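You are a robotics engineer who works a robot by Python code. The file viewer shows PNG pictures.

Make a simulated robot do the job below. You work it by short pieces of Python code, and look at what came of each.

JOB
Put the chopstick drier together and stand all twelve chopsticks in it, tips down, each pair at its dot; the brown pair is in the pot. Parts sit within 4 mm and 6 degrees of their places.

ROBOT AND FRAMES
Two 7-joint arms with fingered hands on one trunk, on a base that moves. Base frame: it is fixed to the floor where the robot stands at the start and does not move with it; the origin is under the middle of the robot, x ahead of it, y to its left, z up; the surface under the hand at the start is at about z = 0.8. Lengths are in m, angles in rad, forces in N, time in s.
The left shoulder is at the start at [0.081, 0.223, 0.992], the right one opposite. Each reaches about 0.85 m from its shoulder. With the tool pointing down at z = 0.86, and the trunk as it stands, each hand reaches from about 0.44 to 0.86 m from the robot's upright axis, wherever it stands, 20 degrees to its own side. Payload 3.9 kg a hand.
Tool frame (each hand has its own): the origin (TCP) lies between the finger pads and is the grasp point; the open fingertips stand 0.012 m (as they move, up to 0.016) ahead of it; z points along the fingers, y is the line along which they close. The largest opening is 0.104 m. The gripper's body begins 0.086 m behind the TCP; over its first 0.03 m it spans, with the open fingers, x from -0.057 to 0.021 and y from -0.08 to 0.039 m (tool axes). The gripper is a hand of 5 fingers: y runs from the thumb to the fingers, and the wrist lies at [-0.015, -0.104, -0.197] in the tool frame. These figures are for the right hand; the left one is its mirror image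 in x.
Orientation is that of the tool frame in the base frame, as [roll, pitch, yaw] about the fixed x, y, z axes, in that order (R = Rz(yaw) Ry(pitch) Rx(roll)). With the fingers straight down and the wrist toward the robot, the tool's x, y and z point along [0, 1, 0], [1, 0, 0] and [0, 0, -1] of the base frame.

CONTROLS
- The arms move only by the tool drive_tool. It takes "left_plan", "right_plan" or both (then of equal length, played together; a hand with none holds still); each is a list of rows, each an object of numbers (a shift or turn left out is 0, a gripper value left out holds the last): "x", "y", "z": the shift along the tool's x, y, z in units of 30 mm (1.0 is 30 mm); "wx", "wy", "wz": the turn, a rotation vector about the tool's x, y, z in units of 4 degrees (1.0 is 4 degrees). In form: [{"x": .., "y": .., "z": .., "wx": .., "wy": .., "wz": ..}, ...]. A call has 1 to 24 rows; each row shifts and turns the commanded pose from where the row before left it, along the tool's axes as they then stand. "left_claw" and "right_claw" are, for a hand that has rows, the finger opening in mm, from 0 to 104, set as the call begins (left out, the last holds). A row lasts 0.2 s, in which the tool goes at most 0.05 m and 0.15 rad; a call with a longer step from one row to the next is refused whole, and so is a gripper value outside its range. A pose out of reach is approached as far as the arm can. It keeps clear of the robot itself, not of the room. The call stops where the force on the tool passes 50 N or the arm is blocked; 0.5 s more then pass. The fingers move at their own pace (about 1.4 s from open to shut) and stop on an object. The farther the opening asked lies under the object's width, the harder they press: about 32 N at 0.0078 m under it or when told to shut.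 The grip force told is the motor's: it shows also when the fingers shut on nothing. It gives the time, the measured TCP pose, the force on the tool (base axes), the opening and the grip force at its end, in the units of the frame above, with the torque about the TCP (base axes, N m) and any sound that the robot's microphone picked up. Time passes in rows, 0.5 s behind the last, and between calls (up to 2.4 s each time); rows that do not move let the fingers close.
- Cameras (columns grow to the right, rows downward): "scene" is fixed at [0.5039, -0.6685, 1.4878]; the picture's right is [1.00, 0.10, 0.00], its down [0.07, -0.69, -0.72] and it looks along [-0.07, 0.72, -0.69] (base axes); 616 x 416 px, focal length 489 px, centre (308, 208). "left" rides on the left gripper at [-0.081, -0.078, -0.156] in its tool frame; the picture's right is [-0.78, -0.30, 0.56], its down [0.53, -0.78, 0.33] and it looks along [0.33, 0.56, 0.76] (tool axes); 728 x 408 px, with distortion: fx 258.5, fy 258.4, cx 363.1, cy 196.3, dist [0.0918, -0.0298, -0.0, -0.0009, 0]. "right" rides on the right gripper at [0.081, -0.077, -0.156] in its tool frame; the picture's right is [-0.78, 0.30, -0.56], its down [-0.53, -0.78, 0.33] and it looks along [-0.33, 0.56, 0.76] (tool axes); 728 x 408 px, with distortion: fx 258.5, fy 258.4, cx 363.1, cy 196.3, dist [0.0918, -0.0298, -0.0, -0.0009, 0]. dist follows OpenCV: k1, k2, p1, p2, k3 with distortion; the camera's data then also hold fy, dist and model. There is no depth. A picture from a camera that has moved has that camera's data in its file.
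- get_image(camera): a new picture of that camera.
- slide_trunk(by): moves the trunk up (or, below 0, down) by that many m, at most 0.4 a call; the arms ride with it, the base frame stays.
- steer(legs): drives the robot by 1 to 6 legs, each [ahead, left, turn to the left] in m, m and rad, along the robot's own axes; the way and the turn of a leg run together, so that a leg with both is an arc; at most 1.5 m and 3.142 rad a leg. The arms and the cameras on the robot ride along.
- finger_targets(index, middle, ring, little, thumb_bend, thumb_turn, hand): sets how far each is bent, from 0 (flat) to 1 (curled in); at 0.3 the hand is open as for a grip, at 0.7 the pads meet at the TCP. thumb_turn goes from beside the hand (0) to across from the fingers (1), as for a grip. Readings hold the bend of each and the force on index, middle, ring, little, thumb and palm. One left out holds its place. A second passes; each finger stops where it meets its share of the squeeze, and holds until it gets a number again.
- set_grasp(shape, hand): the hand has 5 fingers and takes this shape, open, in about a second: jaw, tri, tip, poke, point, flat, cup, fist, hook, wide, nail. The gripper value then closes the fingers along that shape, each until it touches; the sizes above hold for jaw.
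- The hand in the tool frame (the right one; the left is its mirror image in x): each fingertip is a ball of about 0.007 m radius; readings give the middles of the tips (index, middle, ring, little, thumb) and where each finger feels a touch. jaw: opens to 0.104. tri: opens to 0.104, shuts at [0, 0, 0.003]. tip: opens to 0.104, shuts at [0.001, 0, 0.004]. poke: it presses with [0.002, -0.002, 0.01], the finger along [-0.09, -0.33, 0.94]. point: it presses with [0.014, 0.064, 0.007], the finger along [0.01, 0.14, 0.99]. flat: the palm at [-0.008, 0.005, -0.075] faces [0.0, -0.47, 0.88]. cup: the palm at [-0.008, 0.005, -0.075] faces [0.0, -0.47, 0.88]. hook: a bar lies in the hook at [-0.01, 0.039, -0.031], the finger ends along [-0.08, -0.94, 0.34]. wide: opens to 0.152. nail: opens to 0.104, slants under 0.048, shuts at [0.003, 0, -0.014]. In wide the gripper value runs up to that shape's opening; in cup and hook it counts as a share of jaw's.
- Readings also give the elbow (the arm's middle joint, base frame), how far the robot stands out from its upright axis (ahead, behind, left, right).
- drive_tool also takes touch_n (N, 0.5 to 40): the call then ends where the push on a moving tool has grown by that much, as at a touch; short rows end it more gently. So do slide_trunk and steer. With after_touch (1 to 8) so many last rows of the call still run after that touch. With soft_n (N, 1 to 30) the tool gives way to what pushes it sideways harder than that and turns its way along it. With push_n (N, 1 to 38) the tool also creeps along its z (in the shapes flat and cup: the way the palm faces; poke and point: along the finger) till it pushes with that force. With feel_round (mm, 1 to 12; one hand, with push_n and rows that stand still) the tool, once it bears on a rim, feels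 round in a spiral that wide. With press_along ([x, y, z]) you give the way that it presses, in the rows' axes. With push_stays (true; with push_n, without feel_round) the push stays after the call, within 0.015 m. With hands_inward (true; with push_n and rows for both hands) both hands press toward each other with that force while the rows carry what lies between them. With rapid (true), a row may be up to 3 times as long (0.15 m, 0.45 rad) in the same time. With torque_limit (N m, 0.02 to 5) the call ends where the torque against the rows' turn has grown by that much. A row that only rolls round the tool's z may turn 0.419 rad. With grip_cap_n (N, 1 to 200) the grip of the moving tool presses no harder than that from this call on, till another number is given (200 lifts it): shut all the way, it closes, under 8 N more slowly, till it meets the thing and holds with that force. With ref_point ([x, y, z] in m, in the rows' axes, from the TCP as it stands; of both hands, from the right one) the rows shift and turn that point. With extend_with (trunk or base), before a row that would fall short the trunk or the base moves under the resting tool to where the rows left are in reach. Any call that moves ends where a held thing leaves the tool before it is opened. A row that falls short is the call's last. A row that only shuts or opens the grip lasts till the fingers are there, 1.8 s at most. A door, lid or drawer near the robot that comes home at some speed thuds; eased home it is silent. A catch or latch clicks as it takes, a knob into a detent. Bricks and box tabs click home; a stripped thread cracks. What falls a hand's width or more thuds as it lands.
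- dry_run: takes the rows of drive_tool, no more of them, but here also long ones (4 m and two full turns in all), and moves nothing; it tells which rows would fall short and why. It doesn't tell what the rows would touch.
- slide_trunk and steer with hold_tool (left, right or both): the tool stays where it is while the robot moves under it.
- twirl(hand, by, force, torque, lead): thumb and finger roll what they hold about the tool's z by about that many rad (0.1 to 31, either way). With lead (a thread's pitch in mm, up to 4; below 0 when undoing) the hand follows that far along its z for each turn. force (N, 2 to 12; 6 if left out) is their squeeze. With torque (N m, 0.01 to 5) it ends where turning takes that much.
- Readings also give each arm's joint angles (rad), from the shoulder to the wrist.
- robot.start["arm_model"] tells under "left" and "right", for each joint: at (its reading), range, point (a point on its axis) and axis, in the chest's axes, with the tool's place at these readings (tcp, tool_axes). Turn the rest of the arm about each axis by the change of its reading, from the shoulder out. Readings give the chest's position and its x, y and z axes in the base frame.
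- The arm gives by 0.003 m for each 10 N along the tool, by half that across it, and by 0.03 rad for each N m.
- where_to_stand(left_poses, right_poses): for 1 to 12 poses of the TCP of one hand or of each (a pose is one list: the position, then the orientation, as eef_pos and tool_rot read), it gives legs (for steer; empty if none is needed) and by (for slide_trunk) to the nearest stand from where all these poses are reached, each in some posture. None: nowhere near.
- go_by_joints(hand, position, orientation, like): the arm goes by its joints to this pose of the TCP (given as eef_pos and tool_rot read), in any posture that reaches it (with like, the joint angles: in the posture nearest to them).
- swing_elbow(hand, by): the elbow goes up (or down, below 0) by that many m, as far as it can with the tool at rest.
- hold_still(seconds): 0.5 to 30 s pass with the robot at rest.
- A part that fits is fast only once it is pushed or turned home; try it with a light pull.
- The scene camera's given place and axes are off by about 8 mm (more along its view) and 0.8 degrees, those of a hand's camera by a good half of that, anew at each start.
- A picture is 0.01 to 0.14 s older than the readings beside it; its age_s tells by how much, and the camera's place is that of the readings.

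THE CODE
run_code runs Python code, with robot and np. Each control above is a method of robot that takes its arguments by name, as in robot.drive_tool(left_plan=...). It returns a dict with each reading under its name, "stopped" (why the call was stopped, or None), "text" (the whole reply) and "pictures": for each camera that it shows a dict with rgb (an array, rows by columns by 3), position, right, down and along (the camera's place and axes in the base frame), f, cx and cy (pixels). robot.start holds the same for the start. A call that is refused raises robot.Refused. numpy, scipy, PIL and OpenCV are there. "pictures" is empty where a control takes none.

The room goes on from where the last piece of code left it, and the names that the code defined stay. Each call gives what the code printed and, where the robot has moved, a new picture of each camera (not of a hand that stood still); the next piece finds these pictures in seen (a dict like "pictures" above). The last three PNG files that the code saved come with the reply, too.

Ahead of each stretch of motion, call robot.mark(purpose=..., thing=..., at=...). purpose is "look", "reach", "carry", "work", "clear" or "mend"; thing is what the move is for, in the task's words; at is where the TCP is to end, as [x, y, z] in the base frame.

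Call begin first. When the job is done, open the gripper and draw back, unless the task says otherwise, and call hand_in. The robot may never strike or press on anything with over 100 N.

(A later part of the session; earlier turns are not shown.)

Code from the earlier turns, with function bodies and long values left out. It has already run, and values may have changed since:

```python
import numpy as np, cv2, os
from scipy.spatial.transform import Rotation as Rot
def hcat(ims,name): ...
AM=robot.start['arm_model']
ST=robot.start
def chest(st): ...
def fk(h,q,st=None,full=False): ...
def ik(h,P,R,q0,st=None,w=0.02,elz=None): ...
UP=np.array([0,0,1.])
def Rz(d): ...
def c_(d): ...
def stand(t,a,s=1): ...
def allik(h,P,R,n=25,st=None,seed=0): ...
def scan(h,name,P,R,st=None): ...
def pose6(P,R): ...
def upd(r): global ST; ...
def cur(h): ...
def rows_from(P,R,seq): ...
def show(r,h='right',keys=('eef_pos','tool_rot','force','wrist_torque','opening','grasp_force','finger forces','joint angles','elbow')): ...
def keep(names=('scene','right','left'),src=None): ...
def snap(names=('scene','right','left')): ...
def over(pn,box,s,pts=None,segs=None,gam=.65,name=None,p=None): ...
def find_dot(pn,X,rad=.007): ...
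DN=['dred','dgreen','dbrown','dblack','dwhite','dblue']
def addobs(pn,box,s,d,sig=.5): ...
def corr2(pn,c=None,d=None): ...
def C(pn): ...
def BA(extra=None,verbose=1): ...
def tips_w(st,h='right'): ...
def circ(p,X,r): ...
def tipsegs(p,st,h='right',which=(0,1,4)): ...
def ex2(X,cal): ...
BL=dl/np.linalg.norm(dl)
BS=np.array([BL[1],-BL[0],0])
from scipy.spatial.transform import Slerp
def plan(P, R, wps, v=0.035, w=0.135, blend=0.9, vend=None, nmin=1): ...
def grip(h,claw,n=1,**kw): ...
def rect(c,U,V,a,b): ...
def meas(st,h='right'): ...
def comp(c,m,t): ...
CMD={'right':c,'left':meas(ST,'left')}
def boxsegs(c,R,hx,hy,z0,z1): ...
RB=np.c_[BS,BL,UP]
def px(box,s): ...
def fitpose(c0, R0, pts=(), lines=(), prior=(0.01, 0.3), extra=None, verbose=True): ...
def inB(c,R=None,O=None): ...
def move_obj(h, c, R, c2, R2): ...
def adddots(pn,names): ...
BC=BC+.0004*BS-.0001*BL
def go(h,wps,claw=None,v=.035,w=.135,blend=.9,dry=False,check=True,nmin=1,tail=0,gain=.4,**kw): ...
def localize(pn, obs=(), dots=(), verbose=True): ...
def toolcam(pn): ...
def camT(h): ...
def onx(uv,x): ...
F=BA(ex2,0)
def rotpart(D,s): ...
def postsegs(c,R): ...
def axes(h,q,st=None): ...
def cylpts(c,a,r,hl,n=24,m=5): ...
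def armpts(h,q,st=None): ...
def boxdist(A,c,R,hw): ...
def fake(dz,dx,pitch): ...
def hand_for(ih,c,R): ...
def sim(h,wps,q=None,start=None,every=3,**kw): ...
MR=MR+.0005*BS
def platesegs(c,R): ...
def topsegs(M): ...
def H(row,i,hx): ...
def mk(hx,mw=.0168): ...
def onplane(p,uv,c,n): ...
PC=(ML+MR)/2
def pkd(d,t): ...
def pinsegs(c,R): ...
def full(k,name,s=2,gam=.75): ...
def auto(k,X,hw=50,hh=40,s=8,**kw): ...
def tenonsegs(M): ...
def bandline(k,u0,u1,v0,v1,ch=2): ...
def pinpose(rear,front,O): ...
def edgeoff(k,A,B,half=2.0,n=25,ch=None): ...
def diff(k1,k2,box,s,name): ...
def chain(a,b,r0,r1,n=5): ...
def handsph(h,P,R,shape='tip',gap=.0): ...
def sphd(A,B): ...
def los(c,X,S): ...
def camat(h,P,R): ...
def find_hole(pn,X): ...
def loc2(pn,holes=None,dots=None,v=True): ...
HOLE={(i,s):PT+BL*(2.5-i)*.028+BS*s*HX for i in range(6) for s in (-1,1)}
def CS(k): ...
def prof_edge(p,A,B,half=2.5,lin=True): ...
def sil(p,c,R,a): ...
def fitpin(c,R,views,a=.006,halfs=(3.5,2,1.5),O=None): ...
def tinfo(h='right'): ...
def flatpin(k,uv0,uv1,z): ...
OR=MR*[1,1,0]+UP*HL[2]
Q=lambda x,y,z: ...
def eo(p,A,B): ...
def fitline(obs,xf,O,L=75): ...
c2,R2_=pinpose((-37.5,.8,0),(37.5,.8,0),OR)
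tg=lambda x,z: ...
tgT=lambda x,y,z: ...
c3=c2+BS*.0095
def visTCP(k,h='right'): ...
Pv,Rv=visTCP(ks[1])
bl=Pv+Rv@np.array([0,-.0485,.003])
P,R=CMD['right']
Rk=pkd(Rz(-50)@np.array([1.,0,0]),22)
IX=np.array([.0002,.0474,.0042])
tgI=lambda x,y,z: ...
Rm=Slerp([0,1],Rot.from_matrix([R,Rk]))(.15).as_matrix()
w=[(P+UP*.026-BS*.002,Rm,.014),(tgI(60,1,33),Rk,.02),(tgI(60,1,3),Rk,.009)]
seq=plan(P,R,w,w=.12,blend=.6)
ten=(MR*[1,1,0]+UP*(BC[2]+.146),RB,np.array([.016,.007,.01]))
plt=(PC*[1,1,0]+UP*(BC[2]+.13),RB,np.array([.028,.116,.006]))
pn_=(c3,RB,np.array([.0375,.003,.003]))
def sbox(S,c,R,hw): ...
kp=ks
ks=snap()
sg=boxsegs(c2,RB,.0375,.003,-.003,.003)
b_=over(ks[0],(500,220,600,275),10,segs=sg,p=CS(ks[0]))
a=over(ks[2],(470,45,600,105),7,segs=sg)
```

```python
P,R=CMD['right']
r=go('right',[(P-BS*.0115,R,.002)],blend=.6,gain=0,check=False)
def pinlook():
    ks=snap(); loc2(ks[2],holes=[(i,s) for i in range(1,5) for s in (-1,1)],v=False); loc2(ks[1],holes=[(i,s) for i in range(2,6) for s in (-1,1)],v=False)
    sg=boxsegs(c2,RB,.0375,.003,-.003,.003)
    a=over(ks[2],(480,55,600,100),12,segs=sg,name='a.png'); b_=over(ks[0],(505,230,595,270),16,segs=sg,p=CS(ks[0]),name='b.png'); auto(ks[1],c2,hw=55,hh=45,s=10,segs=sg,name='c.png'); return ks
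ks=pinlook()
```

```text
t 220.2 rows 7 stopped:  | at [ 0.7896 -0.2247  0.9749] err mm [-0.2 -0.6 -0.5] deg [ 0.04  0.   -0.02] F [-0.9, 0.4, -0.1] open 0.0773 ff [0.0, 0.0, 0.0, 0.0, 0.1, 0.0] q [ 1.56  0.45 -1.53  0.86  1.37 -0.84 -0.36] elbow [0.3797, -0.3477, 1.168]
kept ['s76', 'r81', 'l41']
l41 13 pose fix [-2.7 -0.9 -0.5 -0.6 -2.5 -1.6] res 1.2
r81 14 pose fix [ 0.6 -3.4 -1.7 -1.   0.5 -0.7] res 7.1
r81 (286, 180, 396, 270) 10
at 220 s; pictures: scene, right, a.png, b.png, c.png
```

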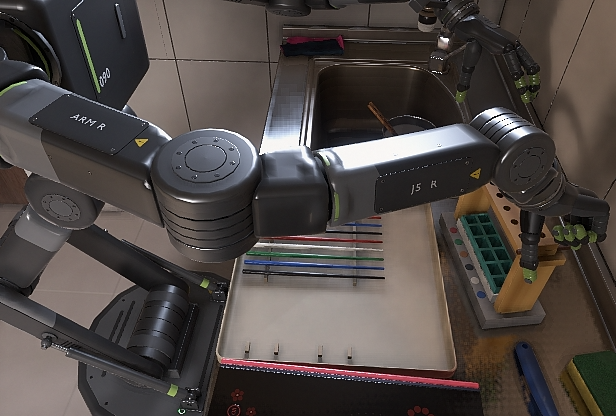

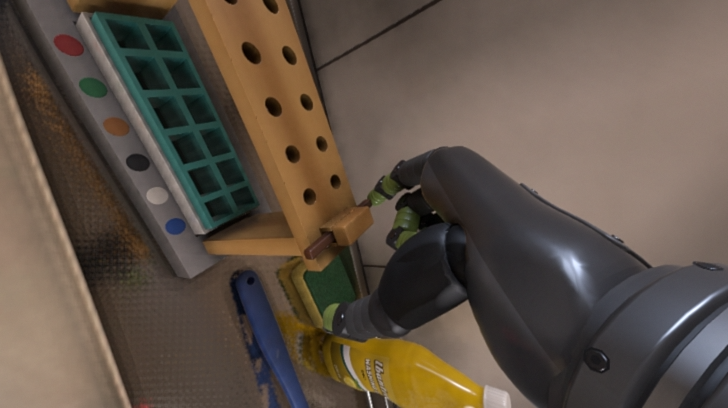

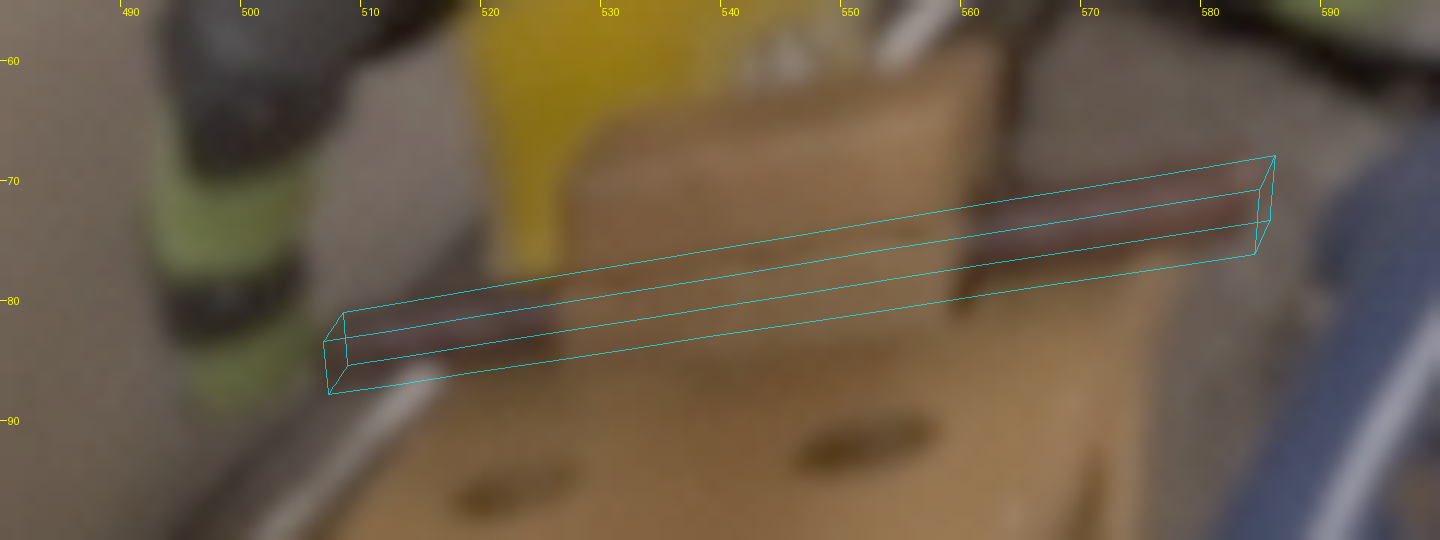

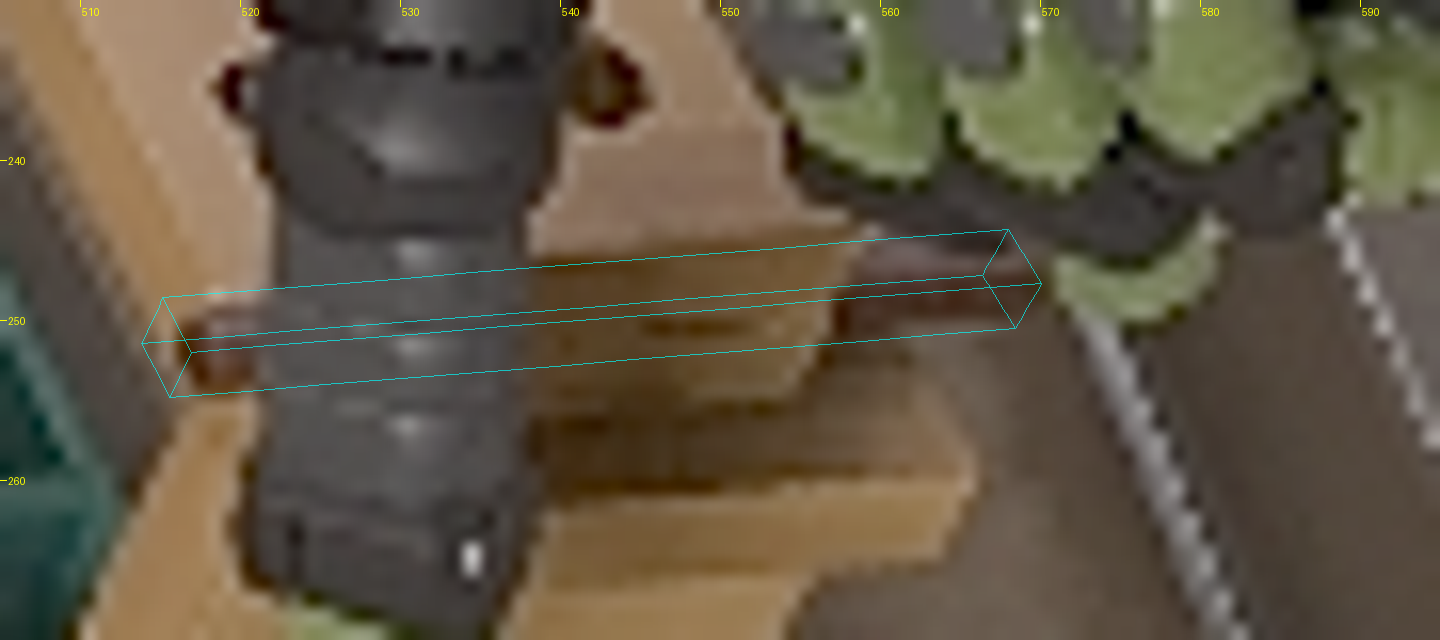

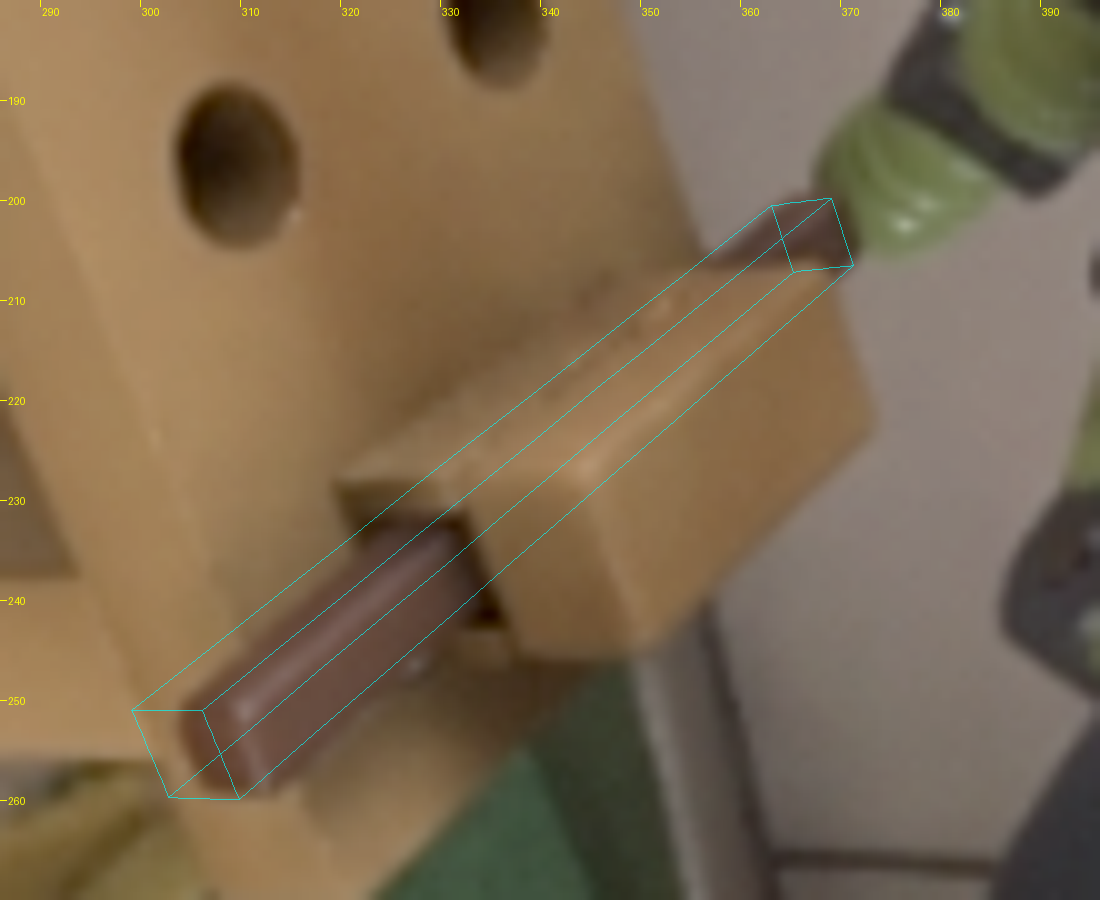

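```python
P,R=CMD['right']
r=go('right',[(P-BS*.0016,R,.001)],blend=.4,gain=0,check=False)
ks=pinlook()
over('r65',(300,0,560,170),6,name='a.png',gam=.6)
hcat([over('r67',(265,0,365,90),9,gam=.6),over('r39',(375,10,465,130),7,gam=.6)],'b.png')
```

```text
t 221.0 rows 3 stopped:  | at [ 0.7887 -0.2249  0.975 ] err mm [ 0.5 -0.5 -0.4] deg [ 0.04  0.   -0.02] F [0.3, -0.8, -0.2] open 0.0773 ff [0.0, 0.0, 0.0, 0.0, 0.1, 0.0] q [ 1.56  0.45 -1.53  0.86  1.36 -0.84 -0.35] elbow [0.3837, -0.3485, 1.1713]
kept ['s77', 'r82', 'l42']
l42 13 pose fix [-2.5 -1.2 -0.4 -0.7 -2.7 -1.6] res 1.1
r82 14 pose fix [ 1.2 -1.7 -0.5 -0.4  0.8 -0.9] res 7.2
r82 (286, 179, 396, 269) 10
at 221 s; pictures: scene, c.png, a.png, b.png
```

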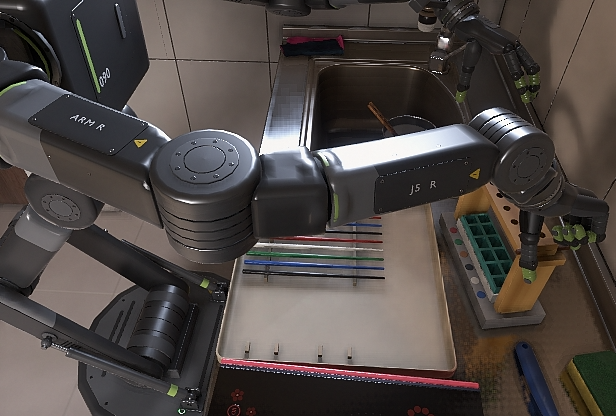

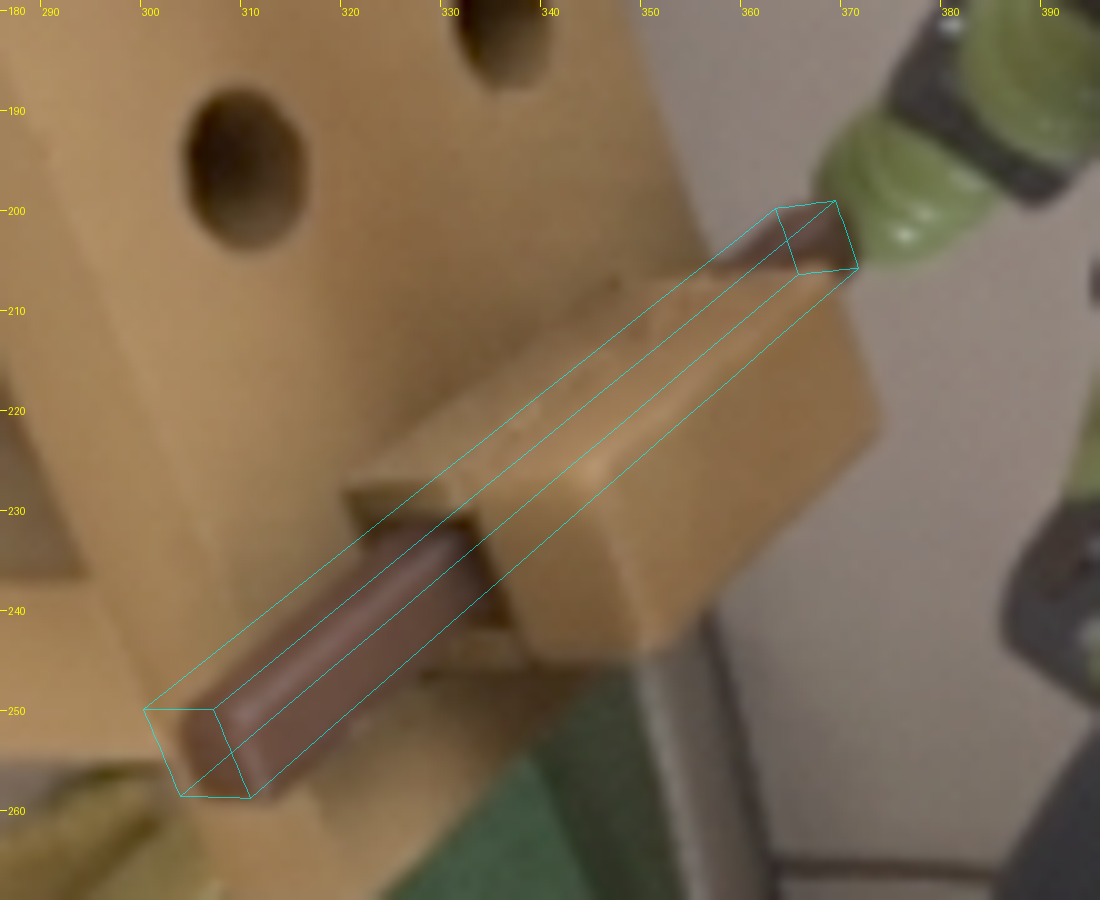

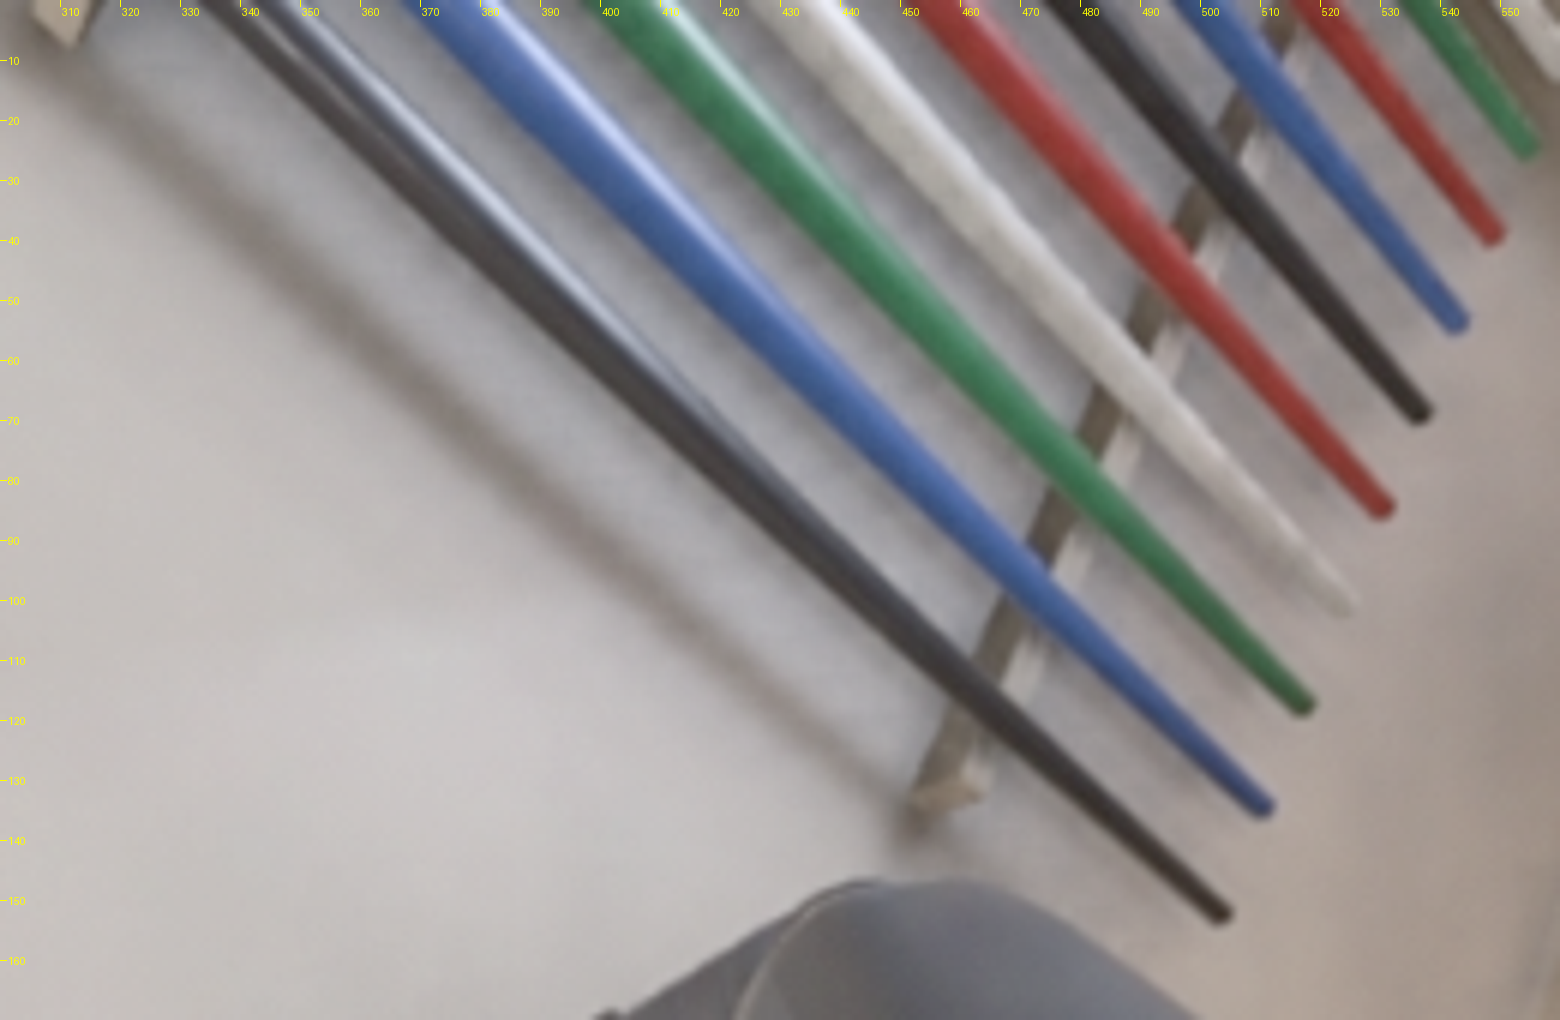

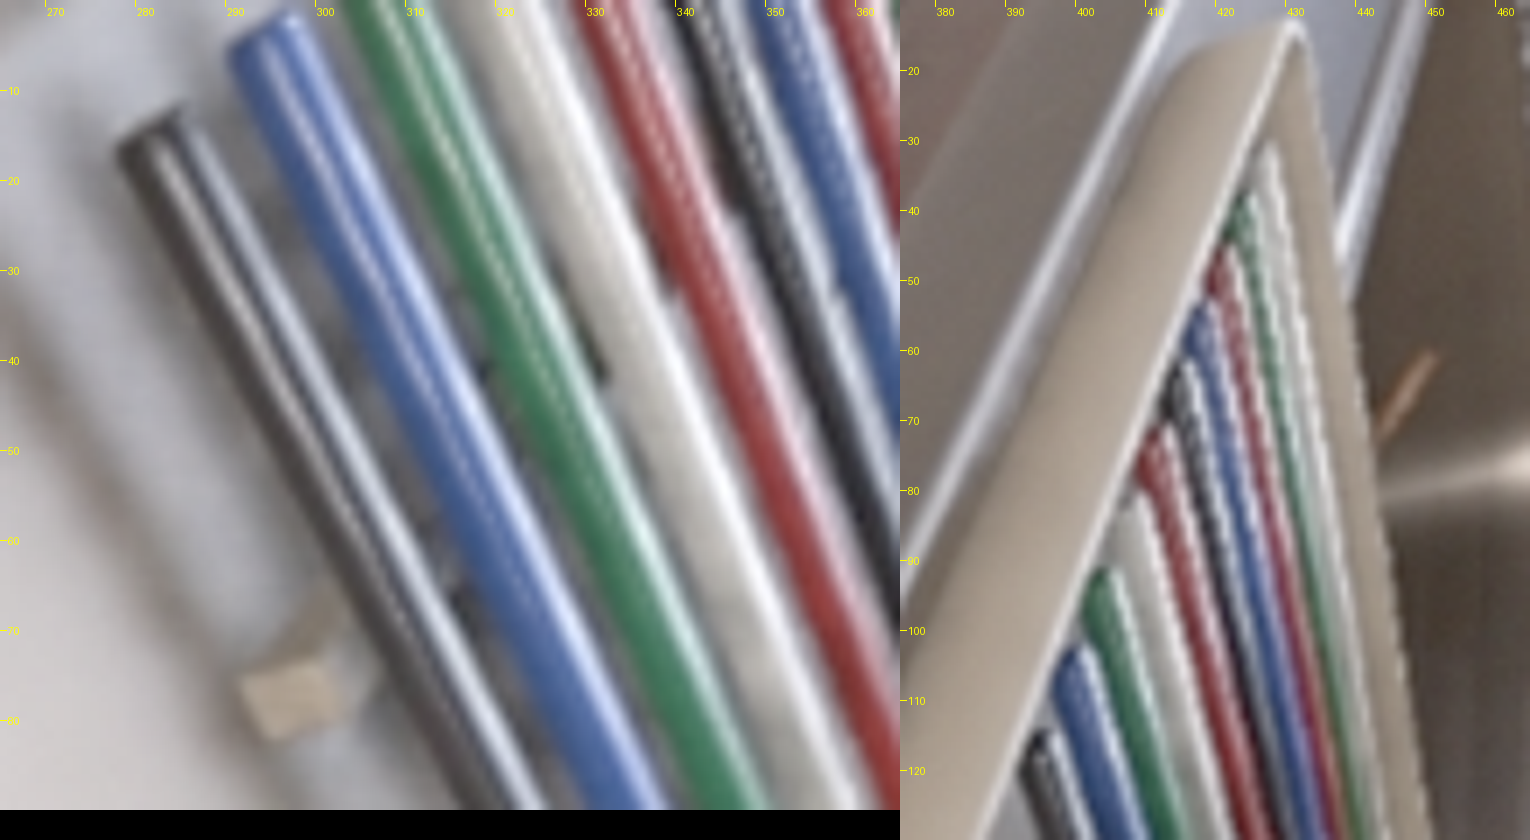

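```python
for k in range(10): print(k,F['end%d'%k],F['tip%d'%k])
GD=.016; LS=.240
def cpath(k,i,s,t,a,pre=.06):
    E,Tp=F['end%d'%k],F['tip%d'%k]; d=(Tp-E)*[1,1,0]; d/=np.linalg.norm(d); Rp=pkd(d,t); Gp=E+d*GD-Rp[:,2]*.0035
    Rs=stand(t,a); H=HOLE[(i,s)]+UP*(LS-GD+.015)-Rs[:,2]*.0035
    sl=Slerp([0,1],Rot.from_matrix([Rp,Rs]))
    return Gp,Rp,[(Gp+UP*.04,Rp,.02),(Gp*[0,1,0]+np.array([.42,-.01,1.02]),sl(.35).as_matrix()),(H-BS*(pre+.09)+UP*.0,sl(.85).as_matrix()),(H-BS*pre,Rs),(H,Rs),(H-UP*.15,Rs)]
q1=np.array([1.0,1.66,-1.67,2.22,2.0,-0.3,-1.84])
for t,a in ((35,25),(45,25),(45,50)):
  for k,i,s in ((9,3,1),(0,4,-1)):
    Gp,Rp,w=cpath(k,i,s,t,a); q0,ep,er,el,wr=ik('right',Gp,Rp,q1,w=.01); print('--- t',t,'a',a,'k',k,q0.round(2),round(ep+.1*er,4),el.round(2))
    sim('right',w,q=q0,start=(Gp,Rp),every=4)
```

```text
0 [0.3387 0.0141 0.8177] [0.5779 0.0218 0.8184]
1 [ 0.3396 -0.0063  0.8174] [0.5782 0.0016 0.8184]
2 [ 0.3403 -0.0267  0.8174] [ 0.579  -0.0185  0.8181]
3 [ 0.3408 -0.0467  0.8174] [ 0.58   -0.0386  0.8183]
4 [ 0.3419 -0.0667  0.8172] [ 0.5805 -0.0586  0.8184]
5 [ 0.3423 -0.0871  0.8178] [ 0.5814 -0.0785  0.8182]
6 [ 0.3427 -0.1071  0.8181] [ 0.5816 -0.0977  0.8183]
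7 [ 0.3437 -0.1273  0.8182] [ 0.5822 -0.1185  0.8183]
8 [ 0.3443 -0.1474  0.8183] [ 0.583  -0.1384  0.8181]
9 [ 0.3453 -0.1673  0.8188] [ 0.5839 -0.1585  0.8184]
--- t 35 a 25 k 9 [ 1.64  1.13 -2.54  2.39  2.79  0.44 -2.52] 0.0 [ 0.23 -0.52  1.17]
0 [ 1.67  1.15 -2.55  2.41  2.84  0.44 -2.56] el [ 0.23 -0.52  1.18] wr [ 0.26 -0.27  1.  ] err 0.000
4 [ 1.86  1.35 -2.55  2.49  2.84  0.34 -2.32] el [ 0.17 -0.54  1.19] wr [ 0.26 -0.29  1.04] err 0.016
8 [ 2.11  1.48 -2.55  2.49  2.84  0.29 -1.76] el [ 0.12 -0.55  1.19] wr [ 0.28 -0.31  1.09] err 0.030
12 [ 2.29  1.28 -2.55  2.48  2.84  0.62 -1.08] el [ 0.17 -0.53  1.24] wr [ 0.31 -0.29  1.13] err 0.028
16 [ 2.38  1.02 -2.55  2.27  2.84  0.72 -0.37] el [ 0.22 -0.5   1.3 ] wr [ 0.38 -0.27  1.17] err 0.047
20 [ 2.39  0.77 -2.55  1.88  2.84  0.48  0.36] el [ 0.26 -0.44  1.34] wr [ 0.48 -0.27  1.22] err 0.073
24 [ 2.38  0.22 -2.55  1.4   1.24 -0.62  2.76] el [ 0.32 -0.28  1.4 ] wr [ 0.57 -0.14  1.3 ] err 0.000
28 [ 2.03  0.34 -2.34  1.44  0.75 -0.79  2.98] el [ 0.37 -0.32  1.3 ] wr [ 0.57 -0.14  1.17] err 0.000
29 [ 1.99  0.35 -2.31  1.43  0.71 -0.81  2.98] el [ 0.37 -0.32  1.29] wr [ 0.57 -0.14  1.16] err 0.000
rows 30 max step 1.89 {'tray': np.float64(0.131), 'stove': np.float64(0.102)}
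--- t 35 a 25 k 0 [ 1.66  0.2  -2.55  2.31  2.84  1.03 -1.9 ] 0.0112 [ 0.4  -0.28  1.18]
0 [ 1.67  0.2  -2.55  2.32  2.84  1.03 -1.89] el [ 0.4  -0.28  1.19] wr [ 0.26 -0.11  0.99] err 0.012
4 [ 1.94  0.24 -2.55  2.46  2.84  1.05 -1.51] el [ 0.39 -0.29  1.27] wr [ 0.27 -0.13  1.05] err 0.012
8 [ 2.18  0.34 -2.55  2.49  2.84  1.05 -0.95] el [ 0.35 -0.32  1.34] wr [ 0.29 -0.14  1.11] err 0.022
12 [ 2.28  0.69 -2.55  2.49  2.84  1.   -0.67] el [ 0.29 -0.42  1.33] wr [ 0.31 -0.19  1.14] err 0.028
16 [ 2.37  0.94 -2.55  2.33  2.84  0.84 -0.32] el [ 0.24 -0.48  1.31] wr [ 0.36 -0.25  1.17] err 0.050
20 [ 2.4   0.92 -2.55  1.99  2.84  0.56  0.23] el [ 0.24 -0.48  1.32] wr [ 0.45 -0.3   1.2 ] err 0.075
24 [ 2.27  0.54 -2.55  1.38  2.84  0.07  0.81] el [ 0.32 -0.38  1.35] wr [ 0.58 -0.28  1.25] err 0.074
28 [ 2.03  0.54 -2.55  1.49  2.84  0.46  0.72] el [ 0.35 -0.38  1.29] wr [ 0.56 -0.26  1.11] err 0.061
29 [ 2.01  0.54 -2.55  1.49  2.84  0.48  0.72] el [ 0.35 -0.38  1.28] wr [ 0.56 -0.26  1.1 ] err 0.060
rows 30 max step 0.20 {'tray': np.float64(0.114), 'stove': np.float64(0.19)}
--- t 45 a 25 k 9 [ 1.17  1.27 -2.13  2.4   2.62  0.49 -2.69] 0.0 [ 0.18 -0.53  1.13]
0 [ 1.19  1.28 -2.14  2.42  2.65  0.49 -2.71] el [ 0.18 -0.53  1.13] wr [ 0.23 -0.28  0.98] err 0.000
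4 [ 1.44  1.43 -2.14  2.49  2.83  0.35 -2.51] el [ 0.14 -0.55  1.16] wr [ 0.25 -0.3   1.04] err 0.018
8 [ 2.11  1.47 -2.55  2.49  2.84  0.35 -1.86] el [ 0.13 -0.55  1.19] wr [ 0.28 -0.31  1.09] err 0.041
12 [ 2.26  1.2  -2.55  2.49  2.84  0.79 -1.15] el [ 0.19 -0.52  1.25] wr [ 0.31 -0.27  1.13] err 0.040
16 [ 2.34  1.   -2.55  2.31  2.84  0.87 -0.49] el [ 0.23 -0.49  1.3 ] wr [ 0.37 -0.26  1.16] err 0.067
20 [ 2.41  0.74 -2.55  1.77  2.84  0.25  0.34] el [ 0.27 -0.44  1.35] wr [ 0.5  -0.29  1.24] err 0.093
24 [ 2.34  0.2  -2.46  1.26  1.54 -0.75  2.34] el [ 0.33 -0.28  1.39] wr [ 0.59 -0.13  1.33] err 0.000
28 [ 2.16  0.18 -2.55  1.34  1.17 -0.67  2.74] el [ 0.37 -0.27  1.34] wr [ 0.59 -0.13  1.2 ] err 0.000
29 [ 2.13  0.18 -2.55  1.34  1.14 -0.67  2.77] el [ 0.37 -0.27  1.33] wr [ 0.59 -0.13  1.19] err 0.000
rows 30 max step 2.17 {'tray': np.float64(0.129), 'stove': np.float64(0.103)}
--- t 45 a 25 k 0 [ 1.43  0.3  -2.4   2.32  2.84  1.22 -2.27] 0.0029 [ 0.39 -0.31  1.11]
0 [ 1.47  0.27 -2.42  2.33  2.84  1.23 -2.23] el [ 0.39 -0.3   1.13] wr [ 0.23 -0.1   0.97] err 0.004
4 [ 1.76  0.24 -2.48  2.49  2.84  1.33 -1.78] el [ 0.4  -0.29  1.22] wr [ 0.24 -0.12  1.03] err 0.013
8 [ 0.39  0.21 -1.    2.49  2.84  1.47 -2.98] el [ 0.2  -0.28  0.88] wr [ 0.24 -0.06  1.1 ] err 0.029
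12 [ 0.43 -0.12 -0.56  2.49  2.84  1.68 -2.98] el [ 0.22 -0.17  0.89] wr [ 0.28 -0.1   1.18] err 0.023
16 [ 0.75 -0.38 -0.03  2.31  2.84  1.82 -2.98] el [ 0.3  -0.1   0.97] wr [ 0.36 -0.16  1.26] err 0.006
20 [ 1.08 -0.38  0.21  1.94  2.68  1.8  -2.63] el [ 0.36 -0.11  1.05] wr [ 0.44 -0.2   1.32] err 0.000
24 [ 1.24 -0.36  0.26  1.4   2.59  1.54 -2.19] el [ 0.38 -0.11  1.09] wr [ 0.56 -0.16  1.33] err 0.000
28 [ 0.95 -0.38  0.25  1.48  2.63  1.32 -2.18] el [ 0.33 -0.11  1.01] wr [ 0.57 -0.16  1.2 ] err 0.000
29 [ 0.92 -0.38  0.25  1.48  2.63  1.29 -2.17] el [ 0.33 -0.11  1.01] wr [ 0.57 -0.16  1.19] err 0.000
rows 30 max step 1.30 {'tray': np.float64(0.062), 'stove': np.float64(0.057)}
--- t 45 a 50 k 9 [ 1.17  1.27 -2.13  2.4   2.62  0.49 -2.69] 0.0 [ 0.18 -0.53  1.13]
0 [ 1.19  1.28 -2.14  2.42  2.65  0.49 -2.71] el [ 0.18 -0.53  1.13] wr [ 0.23 -0.28  0.98] err 0.000
4 [ 1.87  1.37 -2.55  2.49  2.84  0.34 -2.41] el [ 0.16 -0.54  1.19] wr [ 0.26 -0.3   1.05] err 0.017
8 [ 2.14  1.43 -2.55  2.49  2.84  0.34 -1.78] el [ 0.14 -0.55  1.2 ] wr [ 0.29 -0.3   1.1 ] err 0.043
12 [ 2.37  1.19 -2.55  2.3   2.84  0.35 -0.97] el [ 0.19 -0.52  1.26] wr [ 0.36 -0.3   1.16] err 0.050
16 [ 2.44  0.91 -2.22  1.99  1.18 -0.61  1.58] el [ 0.23 -0.47  1.33] wr [ 0.44 -0.25  1.3 ] err 0.000
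20 [ 2.26  0.61 -2.12  1.48  1.5  -0.67  1.75] el [ 0.31 -0.4   1.35] wr [ 0.55 -0.22  1.34] err 0.000
24 [ 2.05  0.48 -2.13  1.24  1.47 -0.54  1.76] el [ 0.35 -0.36  1.3 ] wr [ 0.61 -0.2   1.26] err 0.000
27 [ 1.93  0.49 -2.16  1.27  1.21 -0.45  1.99] el [ 0.37 -0.36  1.27] wr [ 0.61 -0.2   1.19] err 0.000
rows 28 max step 1.88 {'tray': np.float64(0.129), 'stove': np.float64(0.103)}
--- t 45 a 50 k 0 [ 1.43  0.3  -2.4   2.32  2.84  1.22 -2.27] 0.0029 [ 0.39 -0.31  1.11]
0 [ 1.47  0.27 -2.42  2.33  2.84  1.23 -2.23] el [ 0.39 -0.3   1.13] wr [ 0.23 -0.1   0.97] err 0.004
4 [ 1.89  0.2  -2.55  2.49  2.84  1.24 -1.62] el [ 0.4  -0.28  1.26] wr [ 0.25 -0.12  1.04] err 0.016
8 [ 2.24  0.39 -2.55  2.49  2.84  0.98 -1.  ] el [ 0.34 -0.34  1.35] wr [ 0.3  -0.15  1.12] err 0.030
12 [ 2.38  0.81 -2.55  2.35  2.84  0.59 -0.69] el [ 0.26 -0.45  1.34] wr [ 0.36 -0.22  1.17] err 0.042
16 [ 2.47  0.95 -2.22  2.06  1.15 -0.65  1.61] el [ 0.22 -0.48  1.33] wr [ 0.42 -0.25  1.3 ] err 0.000
20 [ 2.32  0.73 -2.15  1.59  1.49 -0.66  1.73] el [ 0.28 -0.43  1.34] wr [ 0.53 -0.25  1.34] err 0.000
24 [ 2.1   0.59 -2.16  1.36  1.44 -0.53  1.77] el [ 0.33 -0.39  1.31] wr [ 0.59 -0.24  1.26] err 0.000
27 [ 1.97  0.6  -2.17  1.4   1.14 -0.45  2.01] el [ 0.35 -0.4   1.27] wr [ 0.59 -0.24  1.19] err 0.000
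rows 28 max step 1.90 {'tray': np.float64(0.12), 'stove': np.float64(0.189)}
at 221 s; pictures: none, as the robot has not moved
```

```python
def swivel(h,P,R,q0,st=None,step=.25,n=14):
    # walk the self-motion both ways
    lo,hi=np.array(AM[h]['range']).T
    def J(q):
        p,r=fk(h,q,st); ax=axes(h,q,st); pts=fk(h,q,st,True)[2]
        return np.array([np.r_[np.cross(ax[i],p-pts[i]),ax[i]] for i in range(7)]).T
    out=[]
    for sgn in (1,-1):
        q=q0.copy(); prev=None; L=[]
        for i in range(n):
            v=np.linalg.svd(J(q))[2][-1]
            if prev is None: v=v*np.sign(v[2])*sgn
            elif v@prev<0: v=-v
            prev=v; q,ep,er,el,wr=ik(h,P,R,q+v*step*2,st,w=.002)
            if ep+.1*er>.002 or (q<lo+.03).any() or (q>hi-.03).any(): break
            L.append((q.copy(),el))
        out=L[::-1]+[(q0,fk(h,q0,st,True)[2][3])] if sgn==1 else out+L
    return out
for t in (30,45):
  for k in (9,0):
    Gp,Rp,w=cpath(k,3,1,t,25)
    q0,ep,er,el,wr=ik('right',Gp,Rp,np.array([.2,.9,-.5,2.3,1.2,-.9,-1.5]),w=.005); print('--- pick t',t,'k',k,round(ep+.1*er,4),'wrist',wr.round(2))
    for q,el in swivel('right',Gp,Rp,q0,n=6): print('   ',q.round(2),el.round(2))
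```

```text
--- pick t 30 k 9 0.0 wrist [ 0.28 -0.27  1.  ]
    [-0.15 -0.29  0.38  2.37  0.65 -1.91 -1.95] [ 0.04 -0.14  0.87]
    [-0.24 -0.    0.21  2.37  0.81 -1.69 -1.7 ] [ 0.01 -0.23  0.86]
    [-0.28  0.31  0.06  2.37  0.91 -1.44 -1.48] [ 0.   -0.32  0.88]
    [-0.27  0.62 -0.11  2.37  0.96 -1.17 -1.28] [ 0.02 -0.41  0.92]
    [-0.19  0.9  -0.31  2.37  0.95 -0.92 -1.07] [ 0.05 -0.48  0.98]
    [-0.01  1.11 -0.58  2.37  0.89 -0.72 -0.87] [ 0.09 -0.51  1.03]
    [ 0.25  1.22 -0.9   2.37  0.8  -0.6  -0.69] [ 0.12 -0.53  1.06]
    [ 0.55  1.27 -1.23  2.37  0.7  -0.52 -0.54] [ 0.14 -0.53  1.09]
    [ 0.86  1.29 -1.57  2.37  0.59 -0.46 -0.38] [ 0.16 -0.53  1.11]
    [ 1.15  1.27 -1.9   2.37  0.45 -0.42 -0.19] [ 0.18 -0.53  1.13]
    [ 1.41  1.23 -2.19  2.37  0.27 -0.38  0.04] [ 0.2  -0.53  1.15]
--- pick t 30 k 0 0.0 wrist [ 0.27 -0.09  1.  ]
    [-0.3  -0.26 -0.39  2.3   0.21 -1.48 -1.54] [-0.01 -0.13  0.88]
    [-0.16  0.03 -0.54  2.3   0.29 -1.39 -1.21] [ 0.03 -0.22  0.86]
    [ 0.02  0.27 -0.74  2.3   0.33 -1.3  -0.9 ] [ 0.09 -0.3   0.86]
    [ 0.25  0.45 -0.98  2.3   0.34 -1.19 -0.59] [ 0.16 -0.35  0.89]
    [ 0.51  0.57 -1.25  2.3   0.33 -1.1  -0.31] [ 0.22 -0.38  0.93]
    [ 0.79  0.61 -1.53  2.3   0.28 -1.03 -0.03] [ 0.27 -0.4   0.98]
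    [ 1.07  0.59 -1.81  2.3   0.22 -0.97  0.25] [ 0.32 -0.39  1.04]
    [ 1.33  0.5  -2.08  2.3   0.13 -0.92  0.56] [ 0.36 -0.37  1.09]
    [ 1.55  0.36 -2.3   2.3   0.02 -0.9   0.89] [ 0.39 -0.32  1.15]
--- pick t 45 k 9 0.0 wrist [ 0.23 -0.28  0.97]
    [-0.41 -0.13  0.29  2.4   0.88 -1.47 -2.07] [-0.04 -0.19  0.88]
    [-0.48  0.18  0.14  2.4   0.93 -1.21 -1.86] [-0.06 -0.28  0.89]
    [-0.5   0.49 -0.01  2.4   0.92 -0.94 -1.63] [-0.05 -0.38  0.92]
    [-0.46  0.77 -0.17  2.4   0.82 -0.71 -1.36] [-0.02 -0.45  0.96]
    [-0.37  0.98 -0.35  2.4   0.65 -0.55 -1.06] [ 0.02 -0.49  1.  ]
    [-0.23  1.13 -0.56  2.4   0.42 -0.46 -0.75] [ 0.06 -0.51  1.03]
    [-0.03  1.22 -0.8   2.4   0.2  -0.42 -0.46] [ 0.09 -0.53  1.06]
    [ 0.21  1.28 -1.08  2.4  -0.01 -0.41 -0.21] [ 0.11 -0.53  1.08]
    [ 0.49  1.3  -1.38  2.4  -0.18 -0.41  0.01] [ 0.13 -0.53  1.09]
    [ 0.78  1.31 -1.7   2.4  -0.33 -0.44  0.2 ] [ 0.15 -0.53  1.11]
--- pick t 45 k 0 0.0 wrist [ 0.23 -0.09  0.97]
    [-0.53 -0.3  -0.37  2.32  0.25 -1.14 -1.89] [-0.07 -0.12  0.91]
    [-0.4  -0.03 -0.51  2.32  0.2  -1.07 -1.54] [-0.04 -0.2   0.88]
    [-0.24  0.21 -0.69  2.32  0.13 -1.02 -1.18] [ 0.01 -0.28  0.87]
    [-0.03  0.4  -0.89  2.32  0.04 -0.99 -0.84] [ 0.07 -0.34  0.88]
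    [ 0.2   0.54 -1.14  2.32 -0.04 -0.99 -0.52] [ 0.14 -0.37  0.9 ]
    [ 0.47  0.61 -1.41  2.32 -0.12 -1.01 -0.22] [ 0.2  -0.39  0.93]
    [ 0.75  0.61 -1.69  2.32 -0.18 -1.05  0.07] [ 0.26 -0.39  0.97]
    [ 1.03  0.55 -1.97  2.32 -0.23 -1.1   0.35] [ 0.32 -0.38  1.02]
    [ 1.28  0.42 -2.23  2.32 -0.26 -1.17  0.65] [ 0.37 -0.34  1.08]
at 221 s; pictures: none, as the robot has not moved
```

```python
def rodr(a,t):
    K=np.array([[0,-a[2],a[1]],[a[2],0,-a[0]],[-a[1],a[0],0]]); return np.eye(3)+np.sin(t)*K+(1-np.cos(t))*K@K
AMn={h:(np.array([np.array(a)/np.linalg.norm(a) for a in AM[h]['axis']]),np.array(AM[h]['point']),np.array(AM[h]['at']),np.array(AM[h]['tcp']),np.array(AM[h]['tool_axes']).T,np.array(AM[h]['range'])) for h in AM}
def fkJ(h,q,ch):
    A,Pn,at,tcp,TA,rg=AMn[h]; cp,cR=ch; R=cR.copy(); t=cp.copy(); ax=[]; pts=[]
    for i in range(7):
        pts.append(R@Pn[i]+t); ax.append(R@A[i]); Ri=rodr(A[i],q[i]-at[i]); t=t+R@(Pn[i]-Ri@Pn[i]); R=R@Ri
    P=R@tcp+t; ax=np.array(ax); pts=np.array(pts)
    return P,R@TA,np.r_[np.cross(ax,P-pts).T,ax.T],pts
def track(h,seq,q,ch=None):
    ch=ch or chest(ST); rg=AMn[h][5]; out=[]
    for P,R in seq:
        for it in range(12):
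            p,r,J,pts=fkJ(h,q,ch); D=R@r.T; e=np.r_[P-p,Rot.from_matrix(D).as_rotvec()]
            if np.abs(e).max()<2e-4: break
            W=np.ones(7)
            for _ in range(3):
                Jw=J*W; dq=W*(Jw.T@np.linalg.solve(Jw@Jw.T+1e-5*np.eye(6),e)); dq*=min(1,.15/(np.abs(dq).max()+1e-9)); bad=((q+dq<rg[:,0]+.02)|(q+dq>rg[:,1]-.02))&(W>0)
                if not bad.any(): break
                W[bad]=0
            q=np.clip(q+dq,rg[:,0]+.02,rg[:,1]-.02)
        out.append((q.copy(),np.abs(e[:3]).max()+.1*np.abs(e[3:]).max(),pts[3],pts[5]))
    return out
ORDER=[(9,3,1),(8,5,1),(7,1,1),(6,4,1),(5,0,1),(4,3,-1),(3,5,-1),(2,0,-1),(1,1,-1),(0,4,-1)]
def cycle(t,a,v=False):
    q=np.array(ST['right_joint angles']); P,R=CMD['right']; rg=AMn['right'][5]; res=[]
    for n,(k,i,s) in enumerate(ORDER):
        Gp,Rp,w=cpath(k,i,s,t,a); sl=Slerp([0,1],Rot.from_matrix([R,Rp]))
        back=[(P+UP*.04-BS*.05,R),(np.array([.47,Gp[1],1.0]),sl(.7).as_matrix()),(Gp+UP*.05,Rp),(Gp,Rp)]
        s1=plan(P,R,back,w=.14,v=.042); s2=plan(Gp,Rp,w,w=.14,v=.042); o=track('right',s1+s2,q); Q=np.array([x[0] for x in o]); q=Q[-1]; P,R=s2[-1]
        res.append((max(x[1] for x in o),np.minimum(Q-rg[:,0],rg[:,1]-Q).min(),Q[:,5].max(),np.abs(np.diff(Q,axis=0)).max(),min(x[2][2] for x in o)))
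        if v: print(k,len(s1),len(s2),'pick',Q[len(s1)-1].round(2),o[len(s1)-1][2].round(2),'hole',q.round(2),o[-1][2].round(2),np.round(res[-1],3))
    res=np.array(res); print('t',t,'a',a,'err %.3f margin %.2f q6max %.2f step %.2f elbow z %.2f'%(res[:,0].max(),res[:,1].min(),res[:,2].max(),res[:,3].max(),res[:,4].min()))
for t in (30,38,45):
    for a in (15,35,55): cycle(t,a)
cycle(38,35,True)
```

```text
t 30 a 15 err 0.040 margin 0.02 q6max -0.29 step 0.27 elbow z 1.12
t 30 a 35 err 0.019 margin 0.02 q6max -0.27 step 0.22 elbow z 1.11
t 30 a 55 err 0.075 margin 0.02 q6max 0.85 step 1.75 elbow z 1.12
t 38 a 15 err 0.054 margin 0.02 q6max -0.33 step 0.31 elbow z 1.13
t 38 a 35 err 0.042 margin 0.02 q6max -0.33 step 0.31 elbow z 1.13
t 38 a 55 err 0.027 margin 0.02 q6max -0.02 step 0.53 elbow z 1.13
t 45 a 15 err 0.063 margin 0.02 q6max -0.43 step 0.34 elbow z 1.12
t 45 a 35 err 0.051 margin 0.02 q6max -0.39 step 0.34 elbow z 1.13
t 45 a 55 err 0.039 margin 0.02 q6max -0.14 step 0.37 elbow z 1.12
9 15 28 pick [ 1.25  1.26 -2.13  2.4  -0.15 -0.43  0.26] [ 0.19 -0.53  1.13] hole [ 1.85  0.51 -2.03  1.4   0.73 -0.73  2.56] [ 0.37 -0.37  1.25] [ 0.02   0.021 -0.333  0.312  1.135]
8 23 28 pick [ 1.54  1.07 -2.48  2.41 -0.42 -0.56  0.65] [ 0.25 -0.5   1.16] hole [ 1.92  0.56 -2.18  1.36  0.79 -0.57  2.55] [ 0.36 -0.38  1.26] [ 0.033  0.022 -0.376  0.223  1.158]
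7 23 28 pick [ 1.56  0.95 -2.51  2.41 -0.43 -0.67  0.73] [ 0.28 -0.48  1.16] hole [ 1.94  0.35 -2.18  1.41  0.76 -0.75  2.76] [ 0.38 -0.32  1.28] [ 0.036  0.022 -0.468  0.191  1.159]
6 23 28 pick [ 1.57  0.82 -2.53  2.42 -0.43 -0.77  0.81] [ 0.31 -0.45  1.16] hole [ 1.97  0.49 -2.25  1.39  0.77 -0.59  2.67] [ 0.36 -0.36  1.28] [ 0.038  0.021 -0.56   0.174  1.161]
5 23 28 pick [ 1.52  0.76 -2.46  2.41 -0.36 -0.83  0.78] [ 0.32 -0.44  1.15] hole [ 1.93  0.29 -2.15  1.41  0.76 -0.8   2.78] [ 0.39 -0.3   1.28] [ 0.04   0.038 -0.613  0.209  1.148]
4 23 28 pick [ 1.56  0.61 -2.51  2.4  -0.36 -0.92  0.89] [ 0.36 -0.4   1.16] hole [ 2.03  0.48 -2.29  1.55  0.69 -0.68  2.83] [ 0.36 -0.36  1.29] [ 0.042  0.025 -0.659  0.19   1.157]
3 23 28 pick [ 1.6   0.46 -2.54  2.39 -0.33 -1.    1.01] [ 0.38 -0.36  1.17] hole [ 2.01  0.6  -2.27  1.5   0.71 -0.59  2.69] [ 0.34 -0.4   1.28] [ 0.03   0.023 -0.583  0.188  1.167]
2 23 28 pick [ 1.62  0.34 -2.54  2.37 -0.29 -1.05  1.08] [ 0.39 -0.32  1.17] hole [ 1.93  0.37 -2.11  1.55  0.7  -0.89  2.8 ] [ 0.38 -0.32  1.27] [ 0.03   0.024 -0.612  0.161  1.173]
1 23 28 pick [ 1.65  0.22 -2.54  2.35 -0.24 -1.1   1.15] [ 0.4  -0.28  1.18] hole [ 1.89  0.45 -2.05  1.56  0.68 -0.87  2.73] [ 0.37 -0.35  1.26] [ 0.021  0.02  -0.85   0.163  1.181]
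0 23 28 pick [ 1.67  0.11 -2.53  2.32 -0.18 -1.13  1.22] [ 0.41 -0.25  1.19] hole [ 1.9   0.62 -2.07  1.53  0.69 -0.72  2.6 ] [ 0.35 -0.4   1.25] [ 0.014  0.023 -0.723  0.158  1.19 ]
t 38 a 35 err 0.042 margin 0.02 q6max -0.33 step 0.31 elbow z 1.13
at 221 s; pictures: none, as the robot has not moved
```

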